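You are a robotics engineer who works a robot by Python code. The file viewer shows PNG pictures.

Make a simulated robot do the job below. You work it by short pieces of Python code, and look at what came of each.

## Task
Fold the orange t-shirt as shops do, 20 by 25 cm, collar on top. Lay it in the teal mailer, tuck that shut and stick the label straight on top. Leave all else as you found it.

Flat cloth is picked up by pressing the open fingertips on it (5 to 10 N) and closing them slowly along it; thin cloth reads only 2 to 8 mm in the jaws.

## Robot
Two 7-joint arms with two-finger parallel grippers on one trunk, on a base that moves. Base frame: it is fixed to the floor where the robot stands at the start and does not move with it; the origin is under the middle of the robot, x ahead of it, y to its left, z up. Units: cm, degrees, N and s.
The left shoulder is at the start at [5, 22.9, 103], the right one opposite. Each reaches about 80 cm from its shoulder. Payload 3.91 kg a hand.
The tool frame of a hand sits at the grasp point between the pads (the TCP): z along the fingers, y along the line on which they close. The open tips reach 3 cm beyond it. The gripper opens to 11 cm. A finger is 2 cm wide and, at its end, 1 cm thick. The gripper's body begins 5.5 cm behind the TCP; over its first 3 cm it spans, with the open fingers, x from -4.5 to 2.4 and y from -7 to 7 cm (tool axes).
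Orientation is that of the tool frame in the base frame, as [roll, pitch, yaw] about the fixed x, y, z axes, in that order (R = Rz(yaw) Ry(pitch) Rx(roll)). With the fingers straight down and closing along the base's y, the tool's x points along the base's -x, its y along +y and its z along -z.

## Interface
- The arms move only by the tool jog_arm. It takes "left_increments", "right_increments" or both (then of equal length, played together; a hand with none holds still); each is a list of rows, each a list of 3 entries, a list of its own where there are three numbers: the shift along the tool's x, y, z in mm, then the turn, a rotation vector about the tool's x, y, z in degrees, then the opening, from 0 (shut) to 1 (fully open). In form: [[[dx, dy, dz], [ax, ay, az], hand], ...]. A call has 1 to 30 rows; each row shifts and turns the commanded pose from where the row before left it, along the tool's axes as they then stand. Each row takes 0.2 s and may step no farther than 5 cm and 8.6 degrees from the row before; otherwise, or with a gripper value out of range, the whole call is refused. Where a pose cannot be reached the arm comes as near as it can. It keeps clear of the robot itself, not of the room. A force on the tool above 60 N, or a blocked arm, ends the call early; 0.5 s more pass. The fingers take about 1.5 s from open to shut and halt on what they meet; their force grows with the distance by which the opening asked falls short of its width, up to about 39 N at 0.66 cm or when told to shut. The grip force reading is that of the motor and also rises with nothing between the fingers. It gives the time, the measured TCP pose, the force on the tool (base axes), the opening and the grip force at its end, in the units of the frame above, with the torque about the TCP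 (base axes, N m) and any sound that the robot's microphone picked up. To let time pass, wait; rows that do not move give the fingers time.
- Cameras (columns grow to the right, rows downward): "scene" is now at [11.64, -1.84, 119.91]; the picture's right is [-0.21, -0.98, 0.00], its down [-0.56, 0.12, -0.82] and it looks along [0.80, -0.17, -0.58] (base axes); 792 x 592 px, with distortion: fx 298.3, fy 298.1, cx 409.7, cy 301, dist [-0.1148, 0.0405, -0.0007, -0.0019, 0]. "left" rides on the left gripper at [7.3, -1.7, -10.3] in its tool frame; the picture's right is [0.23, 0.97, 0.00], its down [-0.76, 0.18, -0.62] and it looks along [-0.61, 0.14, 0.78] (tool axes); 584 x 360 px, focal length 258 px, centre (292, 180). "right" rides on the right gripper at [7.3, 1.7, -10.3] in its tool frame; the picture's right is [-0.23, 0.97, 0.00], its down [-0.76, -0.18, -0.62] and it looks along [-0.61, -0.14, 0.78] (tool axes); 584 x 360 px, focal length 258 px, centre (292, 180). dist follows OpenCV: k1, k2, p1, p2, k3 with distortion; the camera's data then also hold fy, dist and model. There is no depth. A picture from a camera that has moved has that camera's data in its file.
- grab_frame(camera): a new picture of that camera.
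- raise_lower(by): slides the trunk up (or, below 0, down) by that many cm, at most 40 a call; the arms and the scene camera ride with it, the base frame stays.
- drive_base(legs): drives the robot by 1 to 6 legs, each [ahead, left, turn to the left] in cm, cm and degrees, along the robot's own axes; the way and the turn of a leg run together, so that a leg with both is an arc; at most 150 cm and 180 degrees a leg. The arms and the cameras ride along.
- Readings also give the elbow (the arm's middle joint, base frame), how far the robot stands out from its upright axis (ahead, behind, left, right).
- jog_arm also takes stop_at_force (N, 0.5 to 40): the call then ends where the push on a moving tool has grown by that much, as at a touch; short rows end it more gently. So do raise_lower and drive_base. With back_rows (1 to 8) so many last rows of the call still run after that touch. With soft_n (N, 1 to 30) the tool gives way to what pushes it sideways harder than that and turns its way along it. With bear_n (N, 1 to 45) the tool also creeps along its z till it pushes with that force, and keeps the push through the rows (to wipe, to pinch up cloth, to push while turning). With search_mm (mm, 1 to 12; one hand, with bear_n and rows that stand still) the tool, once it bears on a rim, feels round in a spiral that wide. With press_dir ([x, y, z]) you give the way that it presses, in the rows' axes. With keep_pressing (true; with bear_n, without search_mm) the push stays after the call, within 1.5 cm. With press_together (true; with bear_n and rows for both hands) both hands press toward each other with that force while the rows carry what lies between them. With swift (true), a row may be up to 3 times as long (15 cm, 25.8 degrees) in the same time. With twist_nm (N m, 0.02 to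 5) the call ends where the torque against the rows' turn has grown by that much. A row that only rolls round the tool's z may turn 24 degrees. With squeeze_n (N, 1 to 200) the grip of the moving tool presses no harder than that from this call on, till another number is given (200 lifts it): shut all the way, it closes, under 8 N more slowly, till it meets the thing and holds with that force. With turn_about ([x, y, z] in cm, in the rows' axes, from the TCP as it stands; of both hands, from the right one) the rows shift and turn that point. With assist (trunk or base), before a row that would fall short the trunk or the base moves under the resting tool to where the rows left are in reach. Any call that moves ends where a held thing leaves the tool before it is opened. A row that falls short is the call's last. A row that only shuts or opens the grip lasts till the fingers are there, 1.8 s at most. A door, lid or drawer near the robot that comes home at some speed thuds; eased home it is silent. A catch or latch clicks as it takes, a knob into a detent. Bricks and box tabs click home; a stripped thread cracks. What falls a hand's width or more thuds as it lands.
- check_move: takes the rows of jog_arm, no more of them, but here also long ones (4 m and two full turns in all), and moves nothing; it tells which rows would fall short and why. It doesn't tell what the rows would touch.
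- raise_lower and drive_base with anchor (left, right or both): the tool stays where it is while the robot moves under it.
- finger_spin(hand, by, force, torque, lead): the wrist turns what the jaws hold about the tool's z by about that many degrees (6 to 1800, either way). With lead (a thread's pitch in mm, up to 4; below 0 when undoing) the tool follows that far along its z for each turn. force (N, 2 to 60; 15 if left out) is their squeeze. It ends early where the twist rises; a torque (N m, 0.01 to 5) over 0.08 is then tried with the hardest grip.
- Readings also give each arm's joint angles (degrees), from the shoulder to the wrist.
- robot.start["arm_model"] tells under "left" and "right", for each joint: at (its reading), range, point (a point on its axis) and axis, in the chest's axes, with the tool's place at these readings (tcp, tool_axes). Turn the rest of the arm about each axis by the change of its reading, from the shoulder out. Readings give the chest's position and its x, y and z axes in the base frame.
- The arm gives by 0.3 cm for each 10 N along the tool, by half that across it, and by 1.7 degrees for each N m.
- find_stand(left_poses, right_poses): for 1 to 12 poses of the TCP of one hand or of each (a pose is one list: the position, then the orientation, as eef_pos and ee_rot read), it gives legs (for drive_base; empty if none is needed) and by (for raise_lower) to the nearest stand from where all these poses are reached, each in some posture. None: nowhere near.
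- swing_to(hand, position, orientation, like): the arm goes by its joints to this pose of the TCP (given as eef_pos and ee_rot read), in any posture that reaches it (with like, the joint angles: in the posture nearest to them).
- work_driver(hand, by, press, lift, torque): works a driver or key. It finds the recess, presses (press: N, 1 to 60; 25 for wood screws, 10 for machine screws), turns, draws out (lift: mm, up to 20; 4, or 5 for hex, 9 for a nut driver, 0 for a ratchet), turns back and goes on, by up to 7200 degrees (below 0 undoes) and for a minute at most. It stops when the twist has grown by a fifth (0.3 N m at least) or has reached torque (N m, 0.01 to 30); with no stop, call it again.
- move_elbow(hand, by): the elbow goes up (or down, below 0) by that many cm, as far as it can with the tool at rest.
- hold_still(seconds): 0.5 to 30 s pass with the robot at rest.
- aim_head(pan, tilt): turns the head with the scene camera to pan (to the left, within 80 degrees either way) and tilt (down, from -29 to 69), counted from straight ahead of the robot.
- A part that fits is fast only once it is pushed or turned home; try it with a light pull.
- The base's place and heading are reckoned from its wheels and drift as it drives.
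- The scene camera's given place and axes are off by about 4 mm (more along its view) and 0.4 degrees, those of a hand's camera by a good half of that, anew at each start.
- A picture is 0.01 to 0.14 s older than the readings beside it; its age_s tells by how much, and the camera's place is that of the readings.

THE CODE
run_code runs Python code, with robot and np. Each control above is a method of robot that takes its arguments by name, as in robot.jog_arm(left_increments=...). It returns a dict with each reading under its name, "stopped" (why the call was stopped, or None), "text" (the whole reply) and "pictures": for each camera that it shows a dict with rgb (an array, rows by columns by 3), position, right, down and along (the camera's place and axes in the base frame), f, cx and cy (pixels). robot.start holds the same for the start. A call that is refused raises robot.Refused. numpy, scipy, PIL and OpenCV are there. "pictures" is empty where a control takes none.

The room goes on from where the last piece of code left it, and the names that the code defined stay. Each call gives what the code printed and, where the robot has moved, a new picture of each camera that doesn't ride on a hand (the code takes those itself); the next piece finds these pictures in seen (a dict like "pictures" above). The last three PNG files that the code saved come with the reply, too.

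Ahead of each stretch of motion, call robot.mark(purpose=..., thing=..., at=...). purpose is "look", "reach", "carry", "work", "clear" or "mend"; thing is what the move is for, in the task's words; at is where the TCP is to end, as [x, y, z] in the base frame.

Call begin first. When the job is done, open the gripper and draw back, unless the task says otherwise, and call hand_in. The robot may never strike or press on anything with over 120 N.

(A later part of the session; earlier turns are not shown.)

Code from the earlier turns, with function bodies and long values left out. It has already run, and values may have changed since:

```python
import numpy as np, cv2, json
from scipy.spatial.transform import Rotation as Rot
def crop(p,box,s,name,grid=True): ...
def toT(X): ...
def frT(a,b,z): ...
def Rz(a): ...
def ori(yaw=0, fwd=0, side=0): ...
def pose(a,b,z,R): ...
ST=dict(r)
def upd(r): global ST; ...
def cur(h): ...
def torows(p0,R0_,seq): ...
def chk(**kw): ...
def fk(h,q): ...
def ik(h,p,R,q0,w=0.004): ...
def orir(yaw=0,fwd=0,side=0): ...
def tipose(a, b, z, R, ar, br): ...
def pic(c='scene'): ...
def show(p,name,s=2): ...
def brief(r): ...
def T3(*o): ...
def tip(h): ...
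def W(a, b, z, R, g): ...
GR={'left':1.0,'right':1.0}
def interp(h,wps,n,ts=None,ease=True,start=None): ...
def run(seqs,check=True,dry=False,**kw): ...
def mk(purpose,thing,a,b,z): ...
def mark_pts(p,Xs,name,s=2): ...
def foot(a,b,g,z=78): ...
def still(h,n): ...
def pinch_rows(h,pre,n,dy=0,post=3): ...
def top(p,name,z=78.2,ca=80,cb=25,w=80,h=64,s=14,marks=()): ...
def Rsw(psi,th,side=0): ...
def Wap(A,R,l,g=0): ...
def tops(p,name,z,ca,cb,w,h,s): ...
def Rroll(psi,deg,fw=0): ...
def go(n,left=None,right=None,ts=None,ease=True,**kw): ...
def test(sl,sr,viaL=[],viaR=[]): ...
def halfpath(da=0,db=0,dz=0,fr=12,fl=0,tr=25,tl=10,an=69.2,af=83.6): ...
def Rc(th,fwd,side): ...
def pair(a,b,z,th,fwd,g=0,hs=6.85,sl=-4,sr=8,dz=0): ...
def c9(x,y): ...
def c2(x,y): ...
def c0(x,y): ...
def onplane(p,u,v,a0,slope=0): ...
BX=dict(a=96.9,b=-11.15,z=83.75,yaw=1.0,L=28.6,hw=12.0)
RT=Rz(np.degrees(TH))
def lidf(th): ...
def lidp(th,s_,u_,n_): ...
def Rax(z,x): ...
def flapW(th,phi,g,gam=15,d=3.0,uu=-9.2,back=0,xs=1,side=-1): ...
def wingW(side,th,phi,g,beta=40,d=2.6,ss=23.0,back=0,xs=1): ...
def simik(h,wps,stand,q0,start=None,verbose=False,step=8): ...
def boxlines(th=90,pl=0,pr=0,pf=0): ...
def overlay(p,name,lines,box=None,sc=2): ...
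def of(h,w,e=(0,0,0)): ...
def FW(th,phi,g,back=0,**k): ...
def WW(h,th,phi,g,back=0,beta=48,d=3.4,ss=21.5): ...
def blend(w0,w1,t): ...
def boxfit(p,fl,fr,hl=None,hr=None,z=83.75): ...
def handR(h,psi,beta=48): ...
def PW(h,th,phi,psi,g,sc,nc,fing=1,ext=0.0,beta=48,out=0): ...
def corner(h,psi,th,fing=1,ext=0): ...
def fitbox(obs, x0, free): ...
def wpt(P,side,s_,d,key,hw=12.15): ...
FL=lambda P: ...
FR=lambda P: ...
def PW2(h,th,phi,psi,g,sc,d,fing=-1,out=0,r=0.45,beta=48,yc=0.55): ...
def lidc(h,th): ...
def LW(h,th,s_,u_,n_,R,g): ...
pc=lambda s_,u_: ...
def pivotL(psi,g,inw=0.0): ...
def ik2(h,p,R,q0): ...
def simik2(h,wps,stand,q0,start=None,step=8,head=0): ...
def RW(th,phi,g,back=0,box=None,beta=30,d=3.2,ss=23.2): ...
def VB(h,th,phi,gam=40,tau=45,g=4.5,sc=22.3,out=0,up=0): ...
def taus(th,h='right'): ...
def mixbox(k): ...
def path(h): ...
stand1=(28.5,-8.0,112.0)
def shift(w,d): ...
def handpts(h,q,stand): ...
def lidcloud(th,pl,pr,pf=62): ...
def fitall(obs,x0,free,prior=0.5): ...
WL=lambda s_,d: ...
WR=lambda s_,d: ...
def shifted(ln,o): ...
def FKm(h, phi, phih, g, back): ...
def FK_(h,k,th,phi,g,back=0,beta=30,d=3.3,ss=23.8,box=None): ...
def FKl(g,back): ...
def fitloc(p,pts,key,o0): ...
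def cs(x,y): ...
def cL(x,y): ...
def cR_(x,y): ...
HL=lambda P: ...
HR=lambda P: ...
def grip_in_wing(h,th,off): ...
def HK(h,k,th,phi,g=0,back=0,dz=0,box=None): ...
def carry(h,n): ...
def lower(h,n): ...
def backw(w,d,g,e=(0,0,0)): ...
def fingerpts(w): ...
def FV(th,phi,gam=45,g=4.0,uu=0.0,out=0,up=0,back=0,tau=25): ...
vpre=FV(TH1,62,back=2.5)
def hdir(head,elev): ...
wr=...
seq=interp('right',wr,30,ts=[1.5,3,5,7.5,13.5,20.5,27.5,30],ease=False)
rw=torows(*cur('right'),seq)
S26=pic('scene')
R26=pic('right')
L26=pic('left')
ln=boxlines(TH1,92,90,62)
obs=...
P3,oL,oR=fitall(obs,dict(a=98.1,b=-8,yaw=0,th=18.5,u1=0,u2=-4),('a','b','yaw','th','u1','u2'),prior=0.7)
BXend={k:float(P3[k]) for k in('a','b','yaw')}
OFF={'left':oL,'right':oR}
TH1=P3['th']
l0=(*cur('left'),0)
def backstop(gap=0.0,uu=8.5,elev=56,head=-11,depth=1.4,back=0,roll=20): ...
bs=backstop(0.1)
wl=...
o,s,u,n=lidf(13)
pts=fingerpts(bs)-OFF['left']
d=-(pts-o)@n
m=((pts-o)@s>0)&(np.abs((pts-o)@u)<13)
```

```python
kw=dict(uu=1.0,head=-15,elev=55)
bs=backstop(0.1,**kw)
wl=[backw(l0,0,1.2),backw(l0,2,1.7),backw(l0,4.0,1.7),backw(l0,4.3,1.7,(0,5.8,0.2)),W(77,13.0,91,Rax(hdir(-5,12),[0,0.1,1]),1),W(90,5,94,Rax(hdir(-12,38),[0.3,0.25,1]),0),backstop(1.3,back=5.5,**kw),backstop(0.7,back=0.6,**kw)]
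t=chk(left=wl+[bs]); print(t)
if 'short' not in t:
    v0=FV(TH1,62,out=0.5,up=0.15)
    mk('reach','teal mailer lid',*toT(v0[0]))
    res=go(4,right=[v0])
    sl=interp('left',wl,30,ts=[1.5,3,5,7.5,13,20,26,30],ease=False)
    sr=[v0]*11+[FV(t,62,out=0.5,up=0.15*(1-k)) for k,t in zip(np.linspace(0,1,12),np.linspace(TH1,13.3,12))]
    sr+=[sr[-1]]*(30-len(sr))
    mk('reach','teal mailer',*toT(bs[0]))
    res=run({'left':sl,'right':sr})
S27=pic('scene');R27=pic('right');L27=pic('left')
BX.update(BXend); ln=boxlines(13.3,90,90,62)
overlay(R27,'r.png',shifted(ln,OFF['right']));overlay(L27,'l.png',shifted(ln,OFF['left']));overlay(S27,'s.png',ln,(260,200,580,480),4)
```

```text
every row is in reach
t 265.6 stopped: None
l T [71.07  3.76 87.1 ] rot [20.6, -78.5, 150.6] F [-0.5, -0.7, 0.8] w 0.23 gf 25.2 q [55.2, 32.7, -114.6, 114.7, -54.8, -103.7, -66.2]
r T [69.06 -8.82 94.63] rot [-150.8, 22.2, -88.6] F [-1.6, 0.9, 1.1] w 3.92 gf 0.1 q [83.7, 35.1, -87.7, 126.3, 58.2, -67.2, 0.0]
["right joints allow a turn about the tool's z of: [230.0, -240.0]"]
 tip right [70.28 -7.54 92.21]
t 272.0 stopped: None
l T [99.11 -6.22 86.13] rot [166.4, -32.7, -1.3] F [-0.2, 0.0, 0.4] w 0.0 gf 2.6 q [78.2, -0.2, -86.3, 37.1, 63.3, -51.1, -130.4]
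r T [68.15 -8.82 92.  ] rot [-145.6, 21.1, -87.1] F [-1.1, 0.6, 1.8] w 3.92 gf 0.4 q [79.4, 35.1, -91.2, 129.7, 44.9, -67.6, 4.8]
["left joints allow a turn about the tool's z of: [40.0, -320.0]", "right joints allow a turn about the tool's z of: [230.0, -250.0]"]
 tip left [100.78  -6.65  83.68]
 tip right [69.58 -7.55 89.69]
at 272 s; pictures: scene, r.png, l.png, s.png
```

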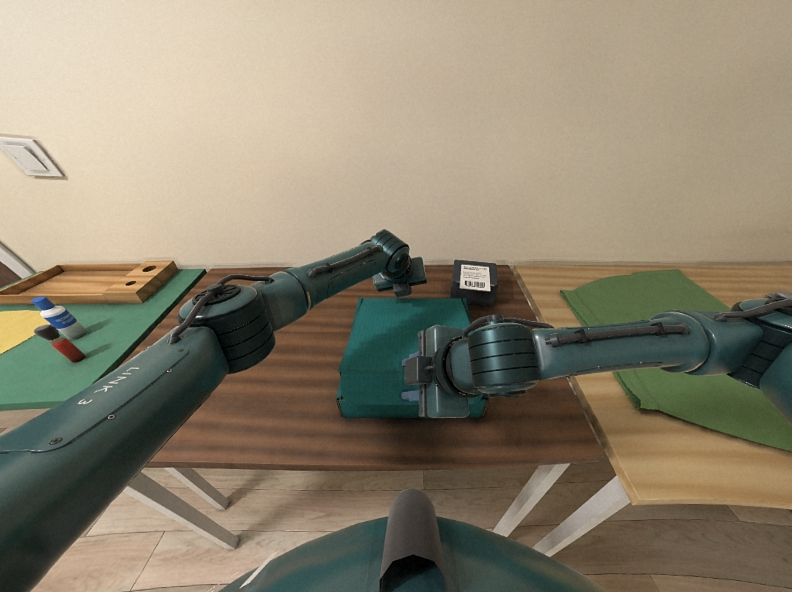

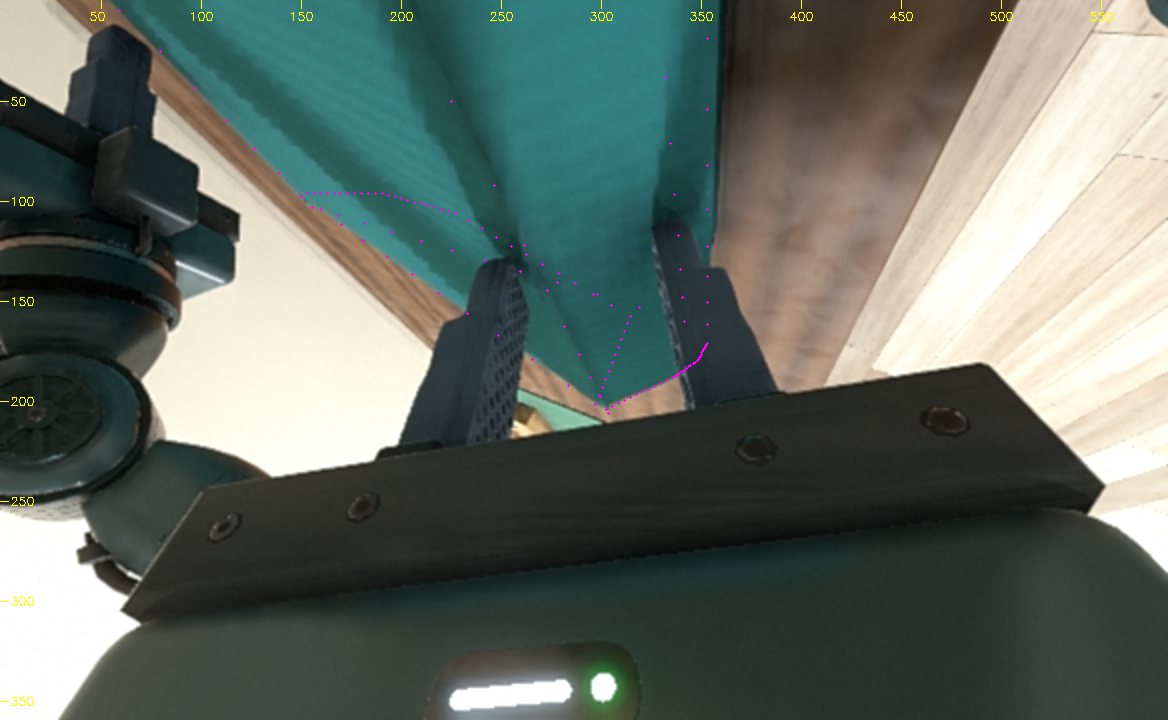

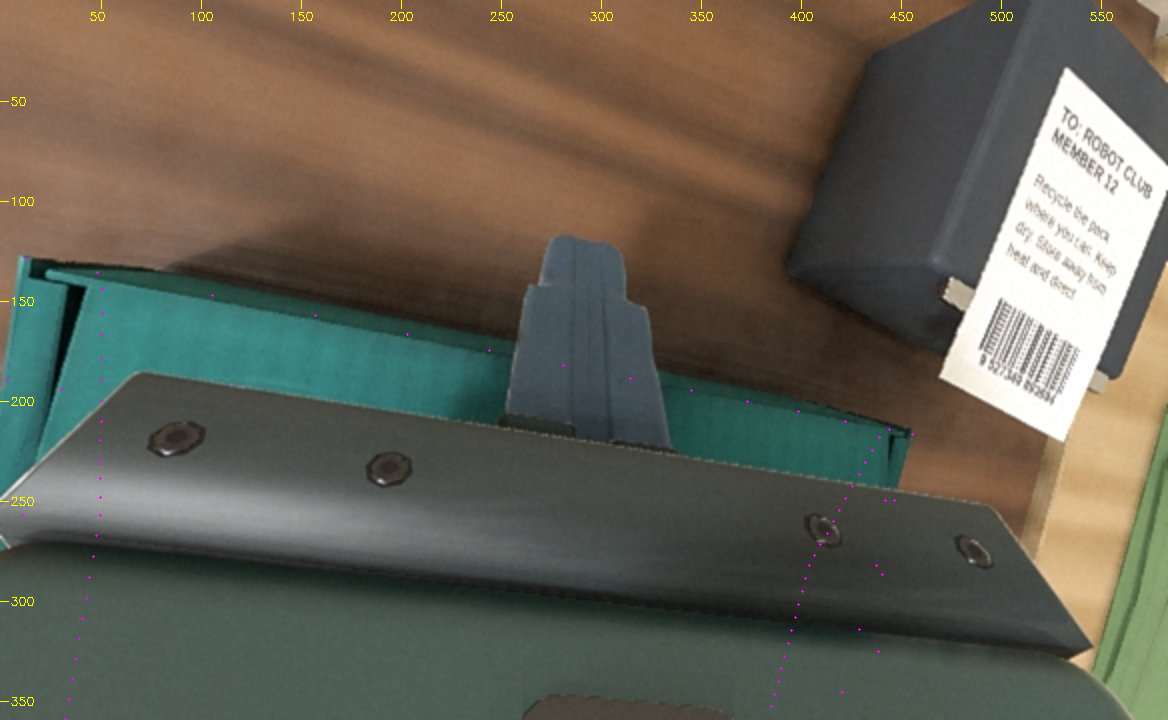

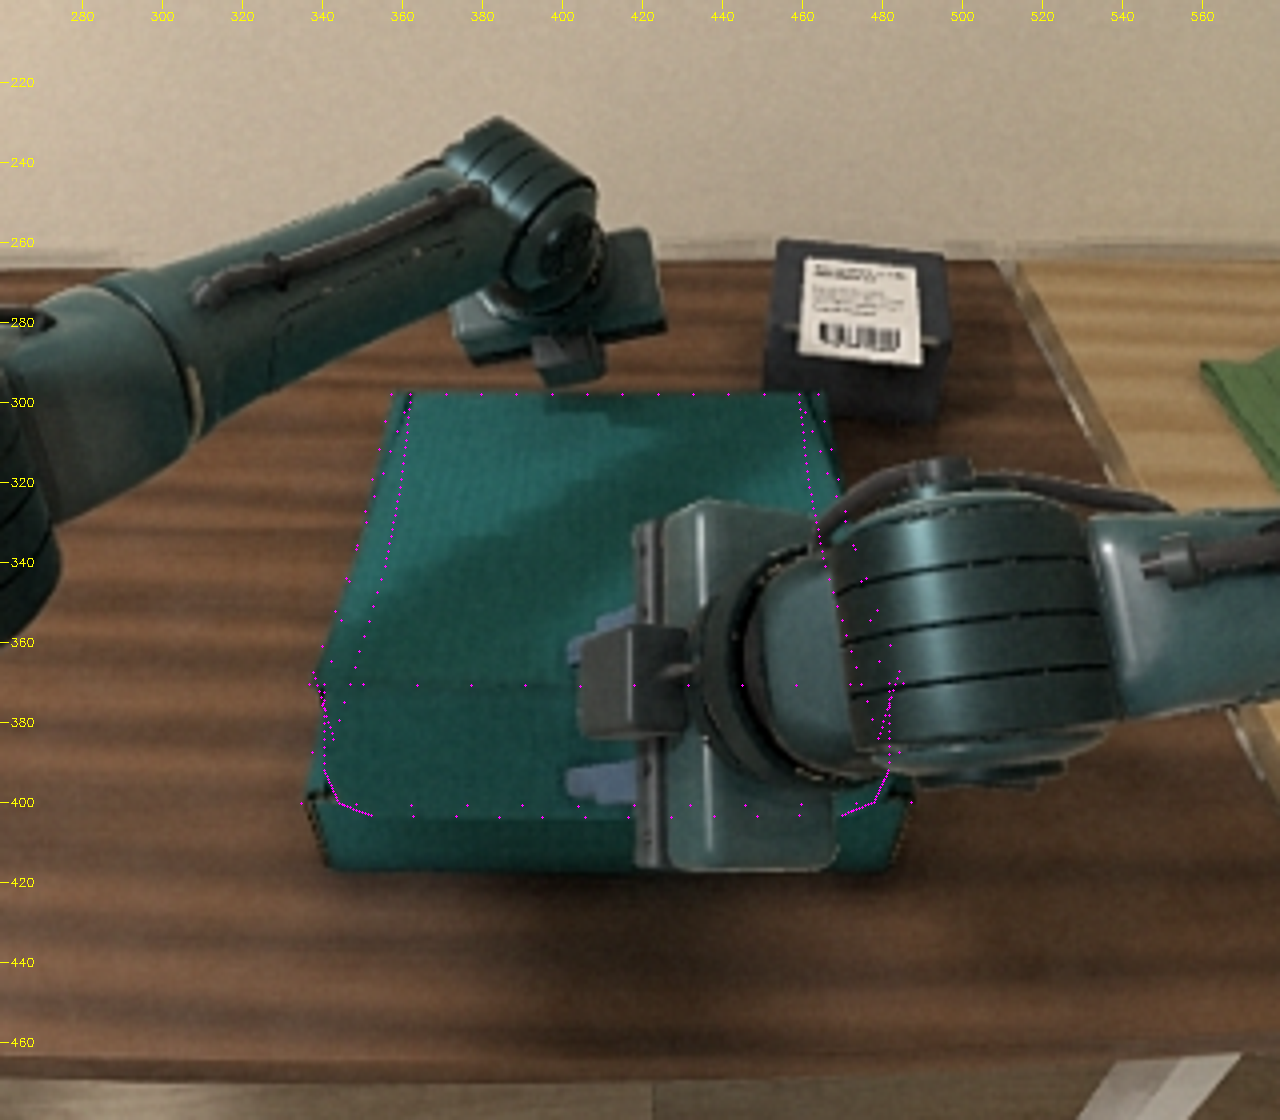

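```python
bs=backstop(-0.05,**kw)
lcur=(*cur('left'),0)
sl=[blend(lcur,bs,t) for t in (0.4,0.8,1)]+[bs]*9
vs=FV(13.3,62,out=0.5); ve=FV(13.3,107,out=-0.25)
sr=[vs]*2+[blend(vs,ve,0.5*t+0.5*(0.5-0.5*np.cos(np.pi*t))) for t in np.arange(1,11)/10]
mk('work','teal mailer flap',*toT(ve[0]))
res=run({'left':sl,'right':sr},stop_at_force=18)
S28=pic('scene');R28=pic('right');L28=pic('left')
BX.update(BXend); ln=boxlines(13.3,90,90,106)
overlay(R28,'r.png',shifted(ln,OFF['right']),(180,0,420,240),5);overlay(L28,'l.png',shifted(ln,OFF['left']));overlay(S28,'s.png',ln,(320,280,500,430),7)
```

```text
t 274.8 stopped: None
l T [98.67 -6.32 85.8 ] rot [166.4, -33.0, -1.8] F [3.3, -0.2, 2.4] w 0.0 gf 2.8 q [77.8, 0.9, -86.8, 39.7, 62.2, -50.9, -128.9]
r T [70.88 -8.84 91.18] rot [-146.0, 21.2, -86.6] F [-4.9, 0.8, 1.2] w 3.97 gf 2.1 q [79.1, 35.1, -91.3, 123.8, 47.2, -63.2, -0.5]
["left joints allow a turn about the tool's z of: [40.0, -320.0]", "right joints allow a turn about the tool's z of: [230.0, -240.0]"]
 tip left [100.35  -6.77  83.35]
 tip right [72.29 -7.56 88.86]
at 275 s; pictures: scene, r.png, l.png, s.png
```

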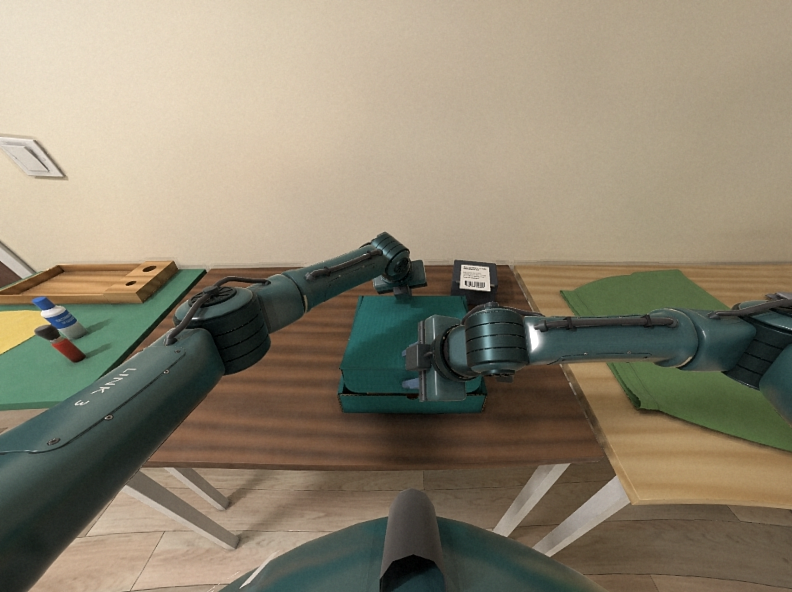

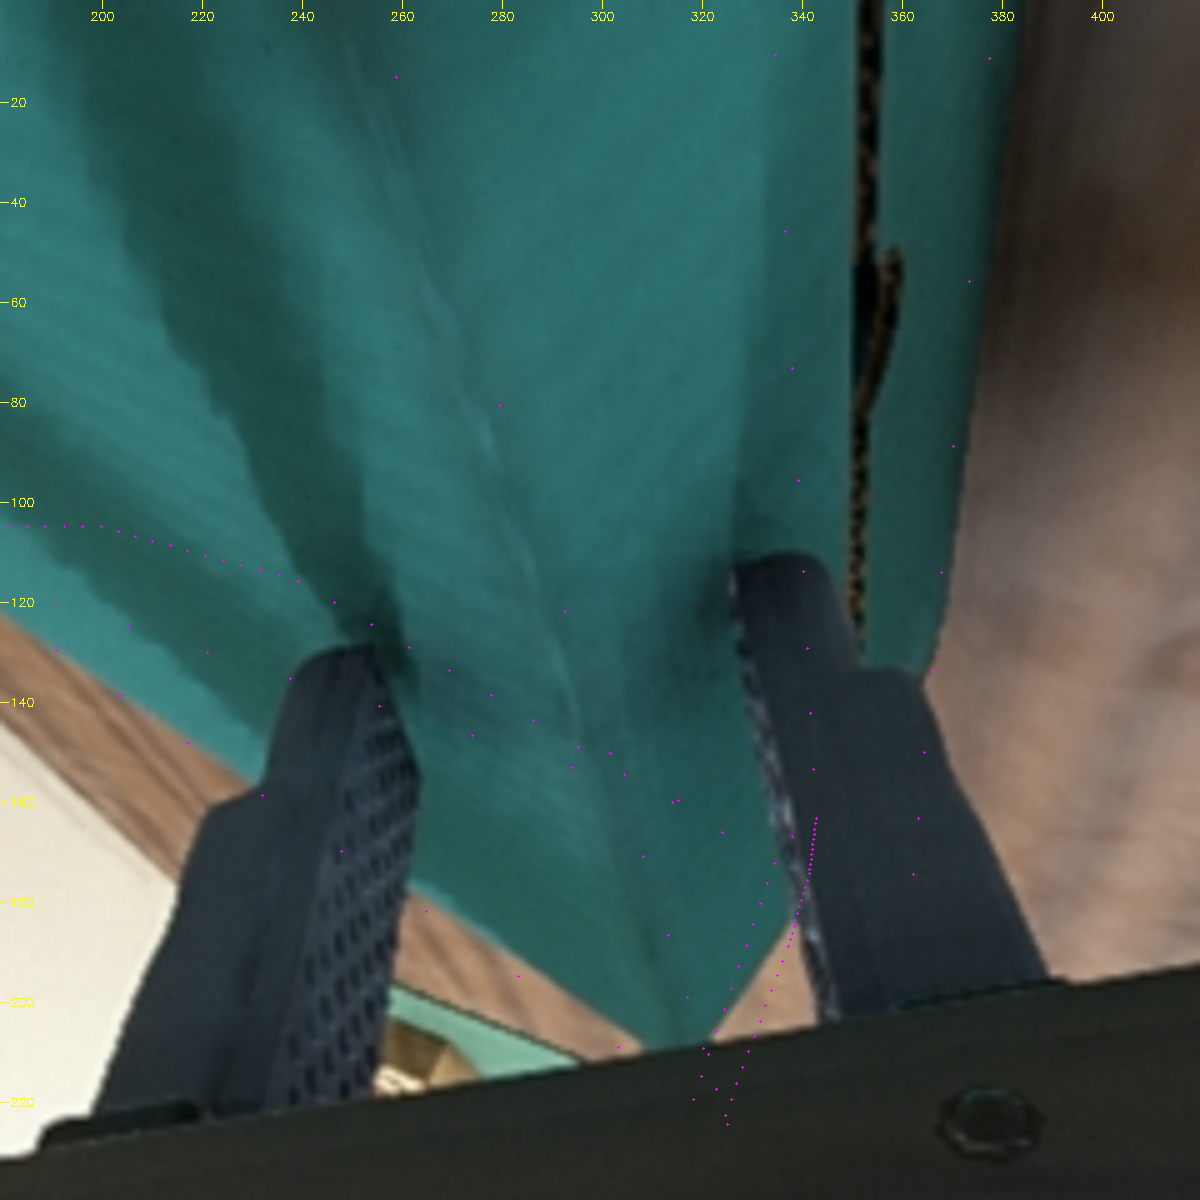

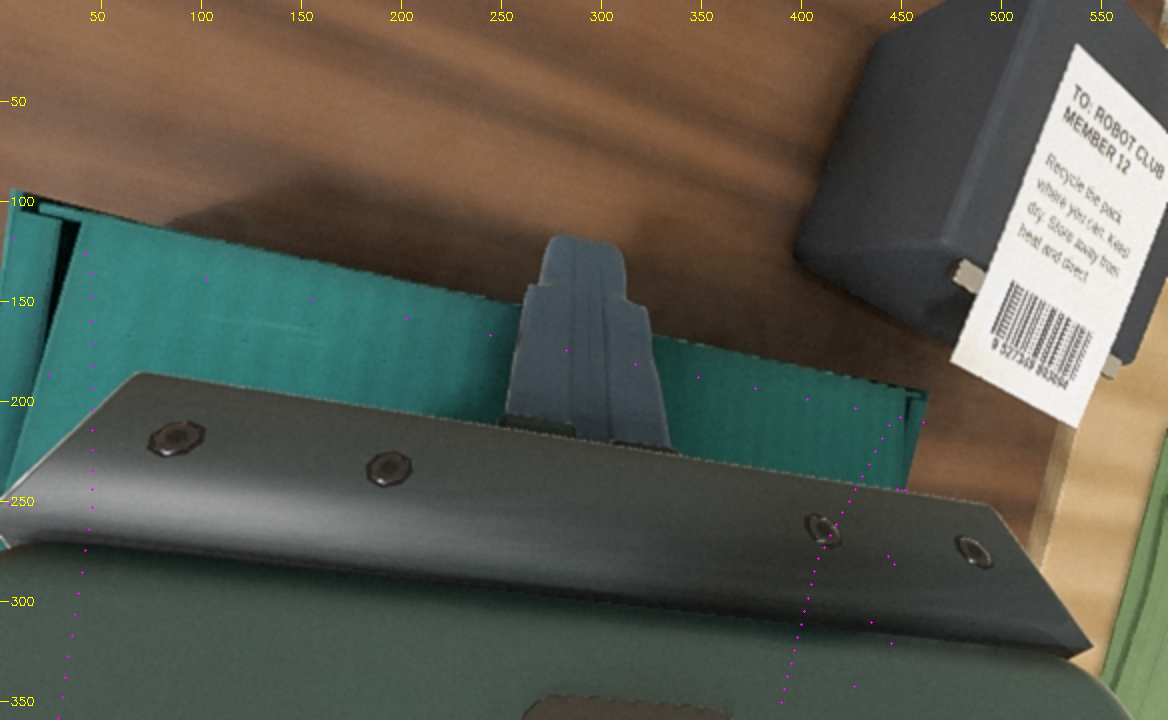

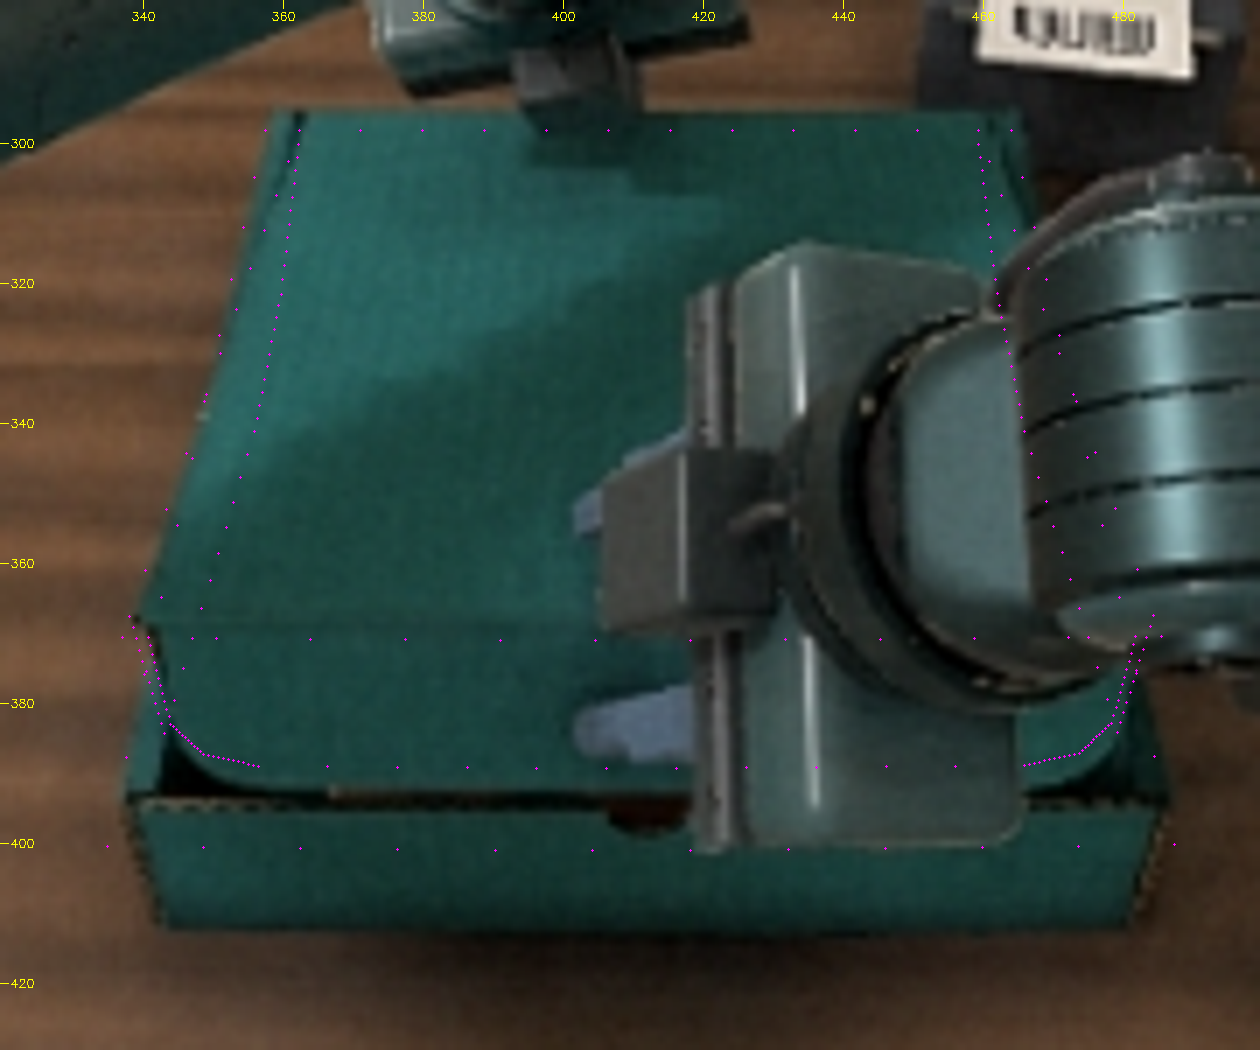

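```python
def fp(P,u_,d): 
    f=np.radians(P['pf']); return lidp(P['th'],28.5+d*np.cos(f),u_,d*np.sin(f))
obs=[(S28,358.5,295.3,HL,'S'),(S28,465,295.3,HR,'S'),(S28,338.3,367.5,pc(28.6,12.2),'S'),(S28,337.3,393.5,lambda P:lidp(0,28.75,13.2,0),'S'),(S28,486.3,394,lambda P:lidp(0,28.75,-13.2,0),'S'),
 (S28,380,392.2,lambda P:fp(P,P['u0'],5.3),'S'),
 (R28,249,10,lambda P:lidp(P['th'],28.55,P['u1'],-0.1),'R'),(R28,313,205,lambda P:lidp(P['th'],28.55,P['u2'],-0.1),'R'),
 (R28,350,10,lambda P:fp(P,P['u3'],5.3),'R'),(R28,349.3,70,lambda P:fp(P,P['u4'],5.3),'R'),(R28,352,82,lambda P:lidp(0,28.7,2.0,0),'R'),(R28,353.3,10,lambda P:lidp(0,28.7,P['u5'],0),'R'),
 (L28,5,94,HL,'L'),(L28,463.5,196,HR,'L')]
P4,oL,oR=fitall(obs,dict(a=99.4,b=-8,yaw=0,th=13,pf=92,u0=5,u1=-3,u2=11,u3=-2,u4=0,u5=-2),('a','b','yaw','th','pf','u0','u1','u2','u3','u4','u5'),prior=1.0)
o,s,u,n=lidf(0); print('flap edge radius',np.linalg.norm((fp(P4,0,5.3)-o)),'height',(fp(P4,0,5.3)-o)[2])
```

```text
{'a': 99.48, 'b': -8.21, 'yaw': 0.13, 'th': 12.67, 'pf': 89.66, 'u0': 5.56, 'u1': -6.77, 'u2': 9.73, 'u3': -3.52, 'u4': -0.15, 'u5': -2.79} OL [-0.16  0.72  0.09] OR [-0.   -0.56 -0.39]
[[0.06, 0.11], [-0.18, 0.12], [-0.01, -0.04], [0.0, 0.06], [0.1, -0.07], [0.0, -0.06], [-0.09, 0.03], [0.17, -0.06], [0.0, -0.0], [0.05, -0.0], [-0.03, 0.11], [-0.07, -0.0], [0.06, -0.07], [0.01, 0.09]]
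flap edge radius 29.01987047175815 height 1.0880485026189035
at 275 s; pictures: none, as the robot has not moved
```

```python
BXend=dict(a=99.48,b=-8.1,yaw=0.13); BX.update(BXend)
o,s,u,n=lidf(12.7)
rc=(*cur('right'),GR['right'])
seq=[shift(rc,-s*d) for d in (0.25,0.55,0.8,0.95)]
mk('work','teal mailer flap',*toT(seq[-1][0]))
res=run({'right':seq},stop_at_force=15)
S29=pic('scene');R29=pic('right')
ln=boxlines(12.7,90,90,106)
overlay(R29,'r.png',shifted(ln,oR),(180,0,420,240),5);overlay(S29,'s.png',ln,(320,280,500,430),7)
```

```text
t 276.2 stopped: None
l T [98.69 -6.31 85.84] rot [166.4, -33.1, -1.7] F [4.4, -0.4, 2.5] w 0.0 gf 3.0 q [77.7, 0.9, -86.8, 39.6, 62.2, -50.8, -128.9]
r T [71.72 -8.84 90.98] rot [-146.2, 21.3, -86.7] F [-7.0, 0.6, 1.7] w 3.97 gf 2.8 q [79.8, 34.9, -92.1, 122.0, 48.1, -61.6, -1.3]
["right joints allow a turn about the tool's z of: [230.0, -240.0]"]
 tip right [73.11 -7.55 88.66]
at 276 s; pictures: scene, r.png, s.png
```

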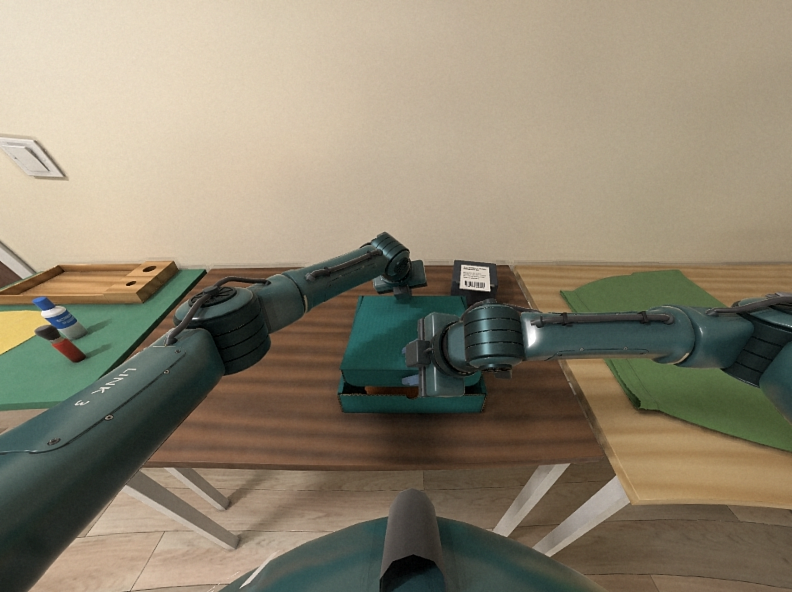

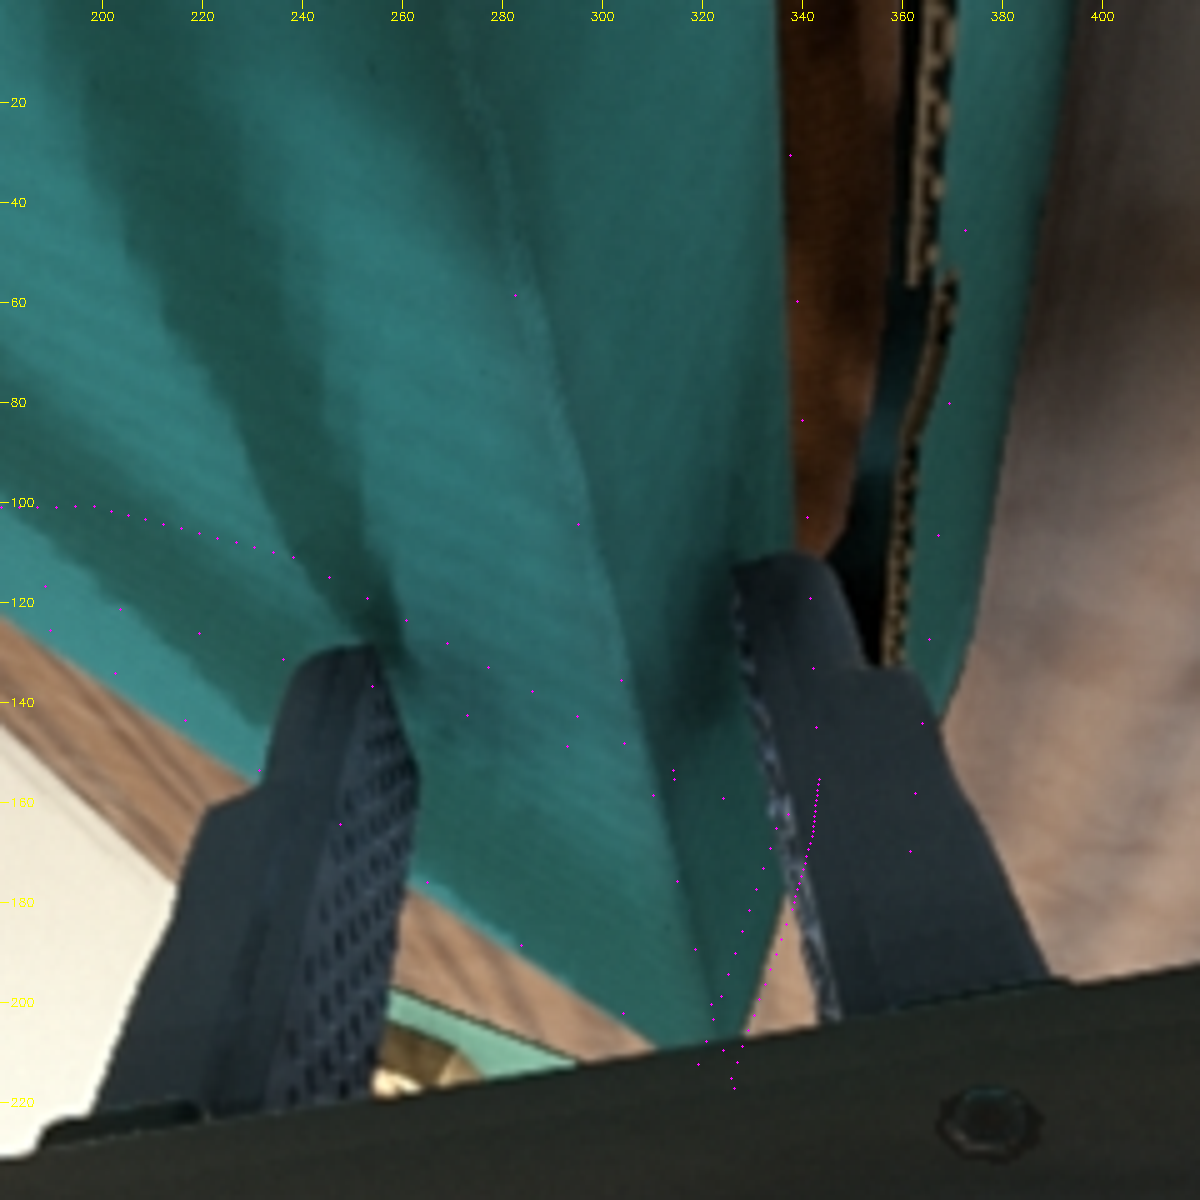

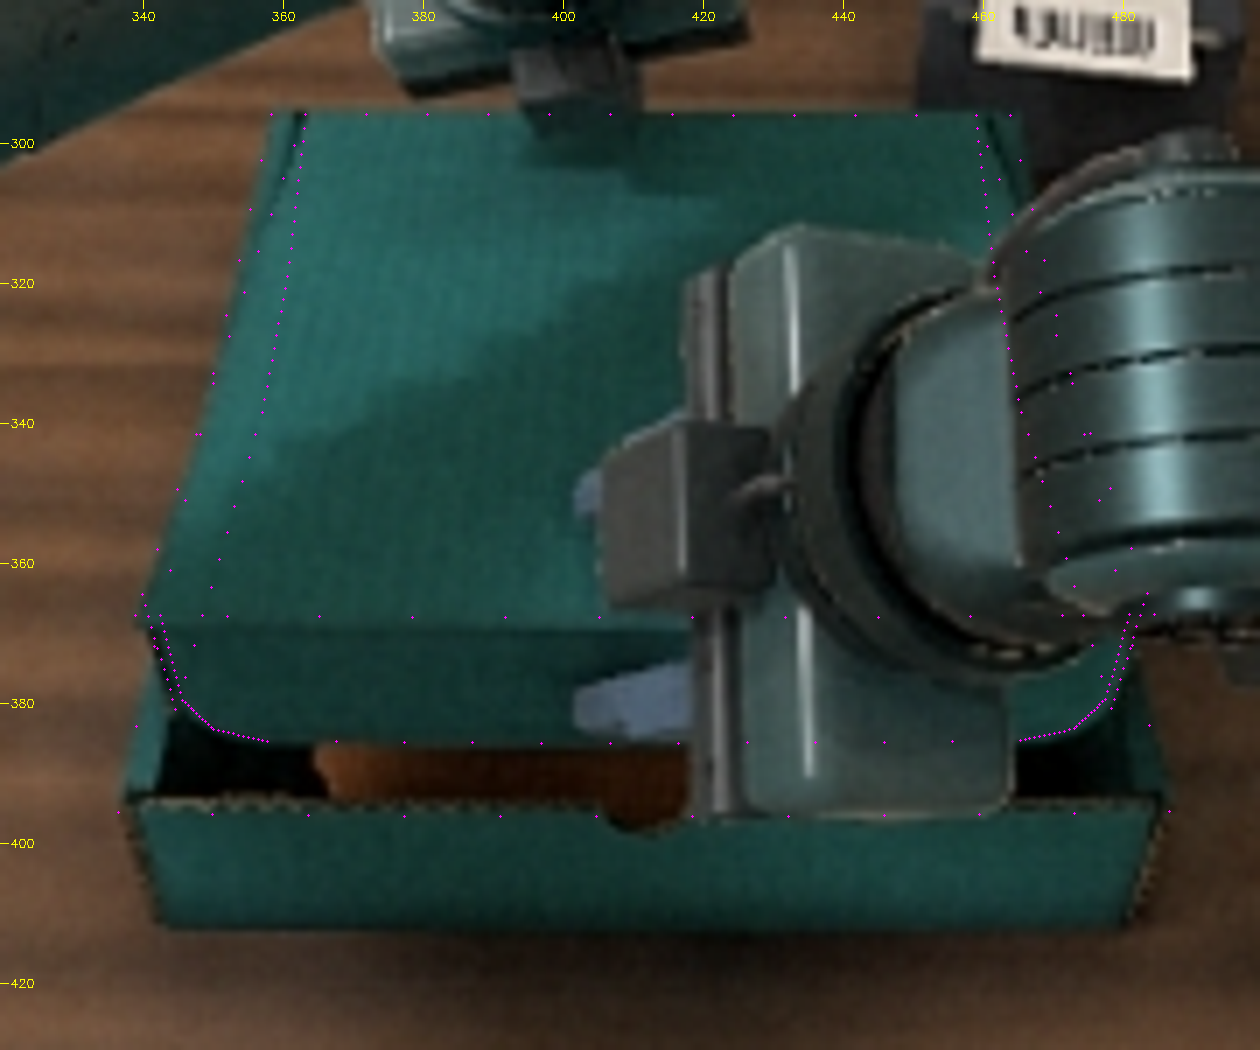

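```python
oh=frT(*(np.array([BXend['a'],BXend['b'],83.75])+oR)); ub=RT@lidf(0)[2]
def about(w,c,axis,deg):
    Q=Rot.from_rotvec(np.radians(deg)*axis).as_matrix(); return (c+Q@(w[0]-c),Q@w[1],w[2])
rc=(*cur('right'),GR['right'])
rc=shift(rc,-s*0.1)
def lowered(d): return about(rc,oh,ub,-d)
print(toT(lowered(5.3)[0]))
seq=[lowered(d) for d in (0.6,1.6,2.8,4.0,4.9,5.3)]
w=seq[-1]; ysg=np.sign((RT.T@w[1][:,1])[0])
toptip=w[0]+3*w[1][:,2]+ysg*2.0*w[1][:,1]+0.9*w[1][:,0]; print('top tip',toT(toptip))
def swung(deg,g):
    v=about(w,toptip,ub,deg); return (v[0]-ysg*(g-4.0)/2*v[1][:,1],v[1],g/11)
seq+=[swung(d,g) for d,g in((5,4.1),(12,4.5),(19,5.0),(26,5.5),(31,5.8))]
for v in seq[5:]:
    lt=v[0]+3*v[1][:,2]-ysg*(v[2]*5.5)*v[1][:,1]+0.9*v[1][:,0]; print(np.round(toT(lt),2),np.round(RT.T@v[1][:,2],2))
mk('work','teal mailer flap',*toT(seq[-1][0]))
res=run({'right':seq},stop_at_force=9)
S30=pic('scene');R30=pic('right')
ln=boxlines(7.4,90,90,92)
overlay(R30,'r.png',shifted(ln,oR));overlay(S30,'s.png',ln,(320,280,500,430),7)
```

```text
[71.23 -8.84 88.37]
top tip [74.68 -8.35 87.07]
[71.46 -8.38 84.69] [ 0.54  0.43 -0.73]
[71.18 -8.38 84.93] [ 0.47  0.43 -0.77]
[70.58 -8.38 85.2 ] [ 0.37  0.43 -0.82]
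[69.91 -8.39 85.56] [ 0.27  0.43 -0.86]
[69.27 -8.39 86.07] [ 0.16  0.43 -0.89]
[68.9  -8.39 86.51] [ 0.08  0.43 -0.9 ]
t 278.8 stopped: None
l T [98.65 -6.35 85.83] rot [166.4, -32.9, -1.8] F [1.4, 0.1, 3.5] w 0.0 gf 2.7 q [77.8, 1.0, -86.8, 39.9, 62.2, -51.0, -128.8]
r T [71.83 -8.87 89.89] rot [-173.3, 25.2, -97.7] F [1.3, 0.5, -1.0] w 5.8 gf 0.1 q [80.6, 32.2, -88.2, 107.4, 82.6, -63.3, -16.5]
["right joints allow a turn about the tool's z of: [190.0, -150.0]"]
 tip right [72.11 -7.58 87.19]
at 279 s; pictures: scene, r.png, s.png
```

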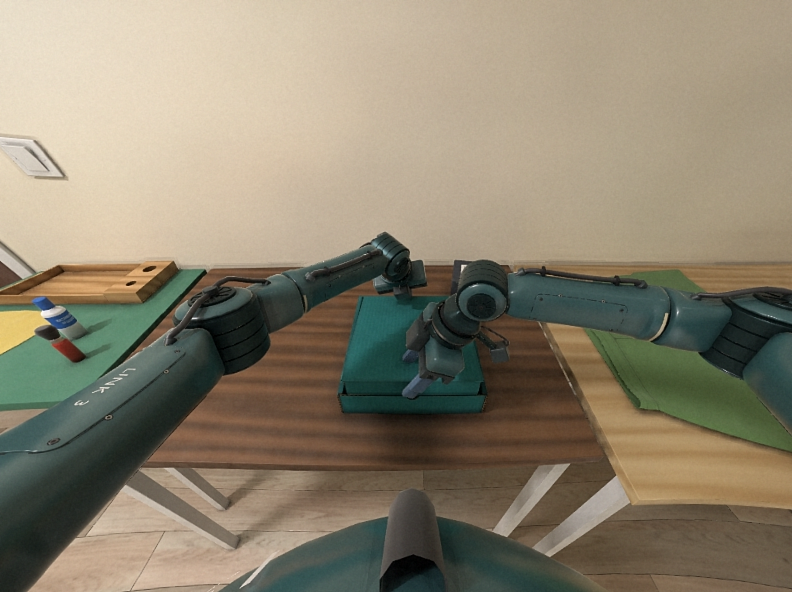

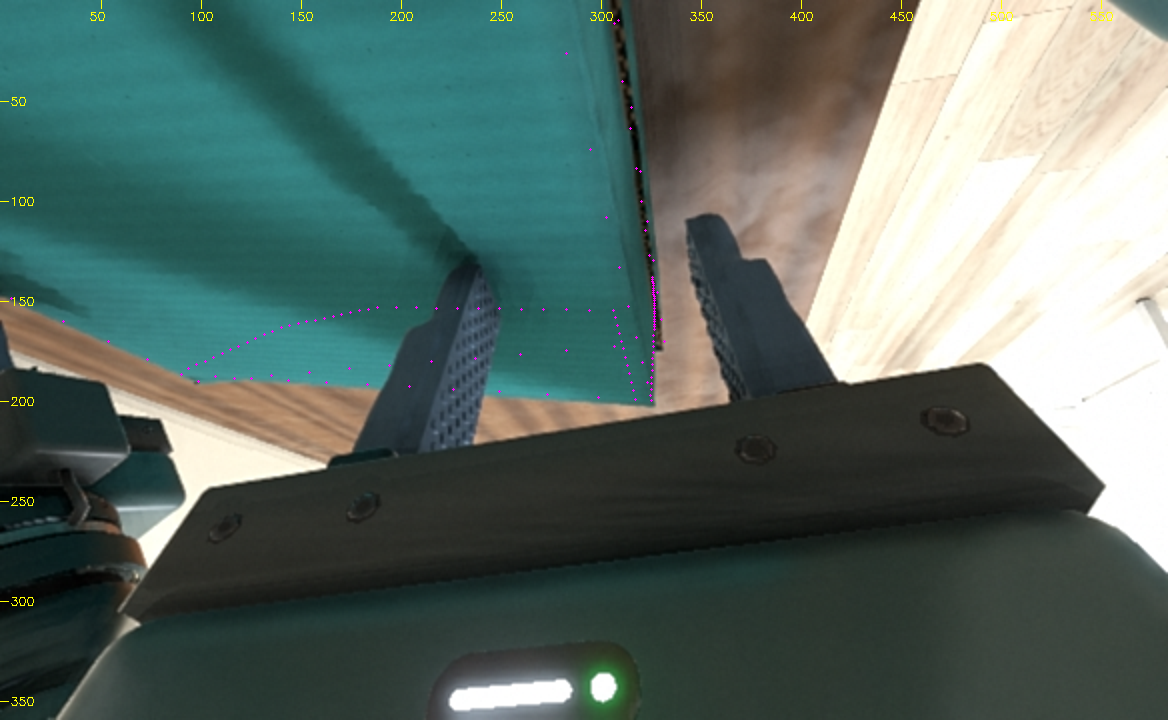

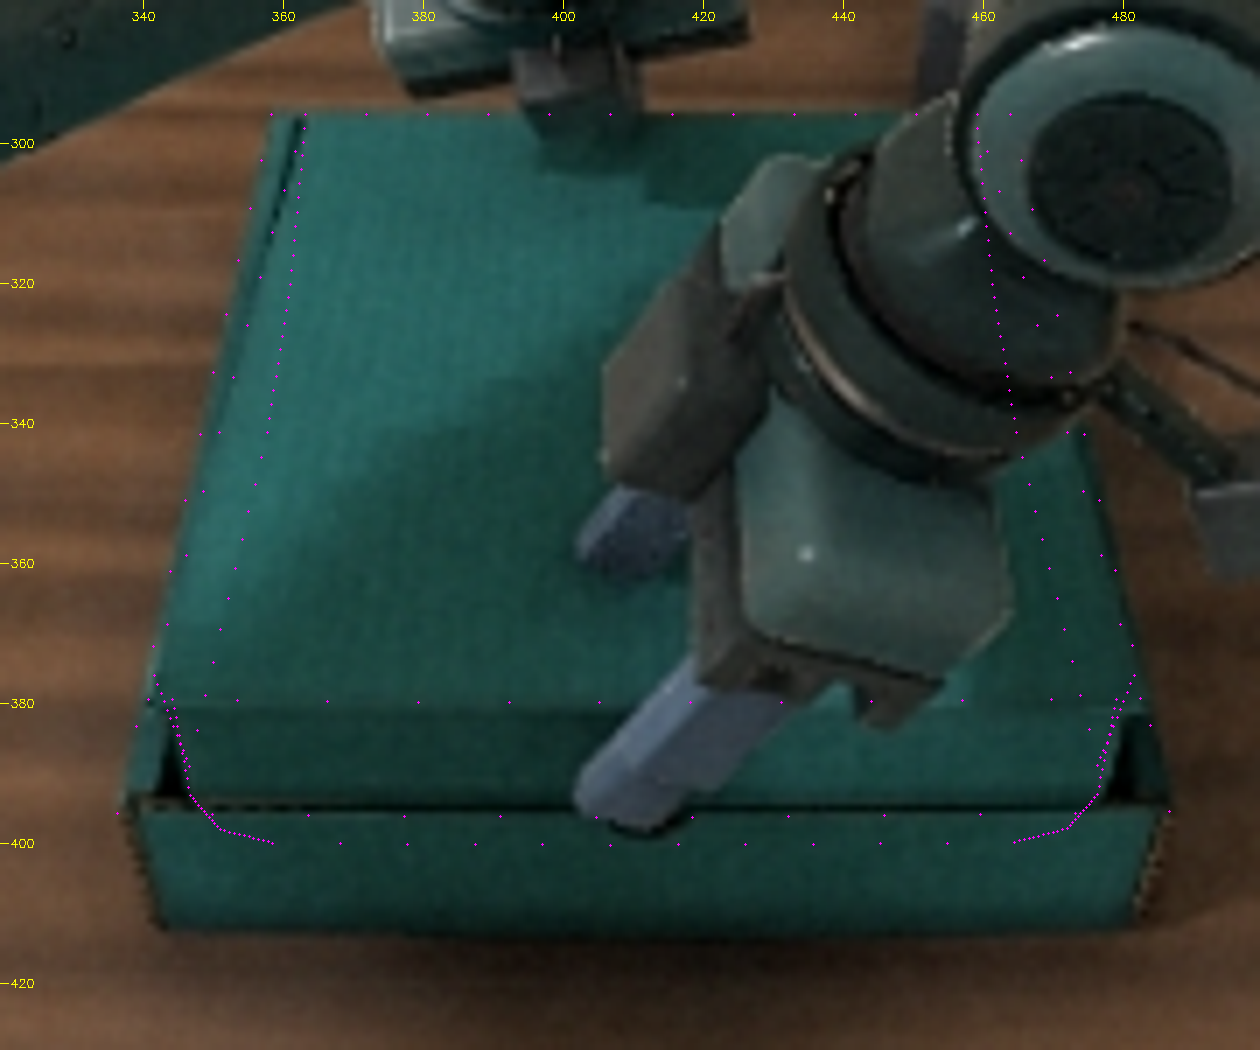

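```python
S31=pic('scene'); R31=pic('right'); L31=pic('left')
crop(S31,(250,200,600,500),3,'s.png'); crop(R31,(0,0,584,360),2,'r.png'); crop(L31,(0,0,584,360),2,'l.png')
print(tip('left'),tip('right'),GR)
```

```text
[100.32  -6.8   83.38] [72.11 -7.58 87.19] {'left': 0.0, 'right': 0.5272727272727272}
at 279 s; pictures: s.png, r.png, l.png
```

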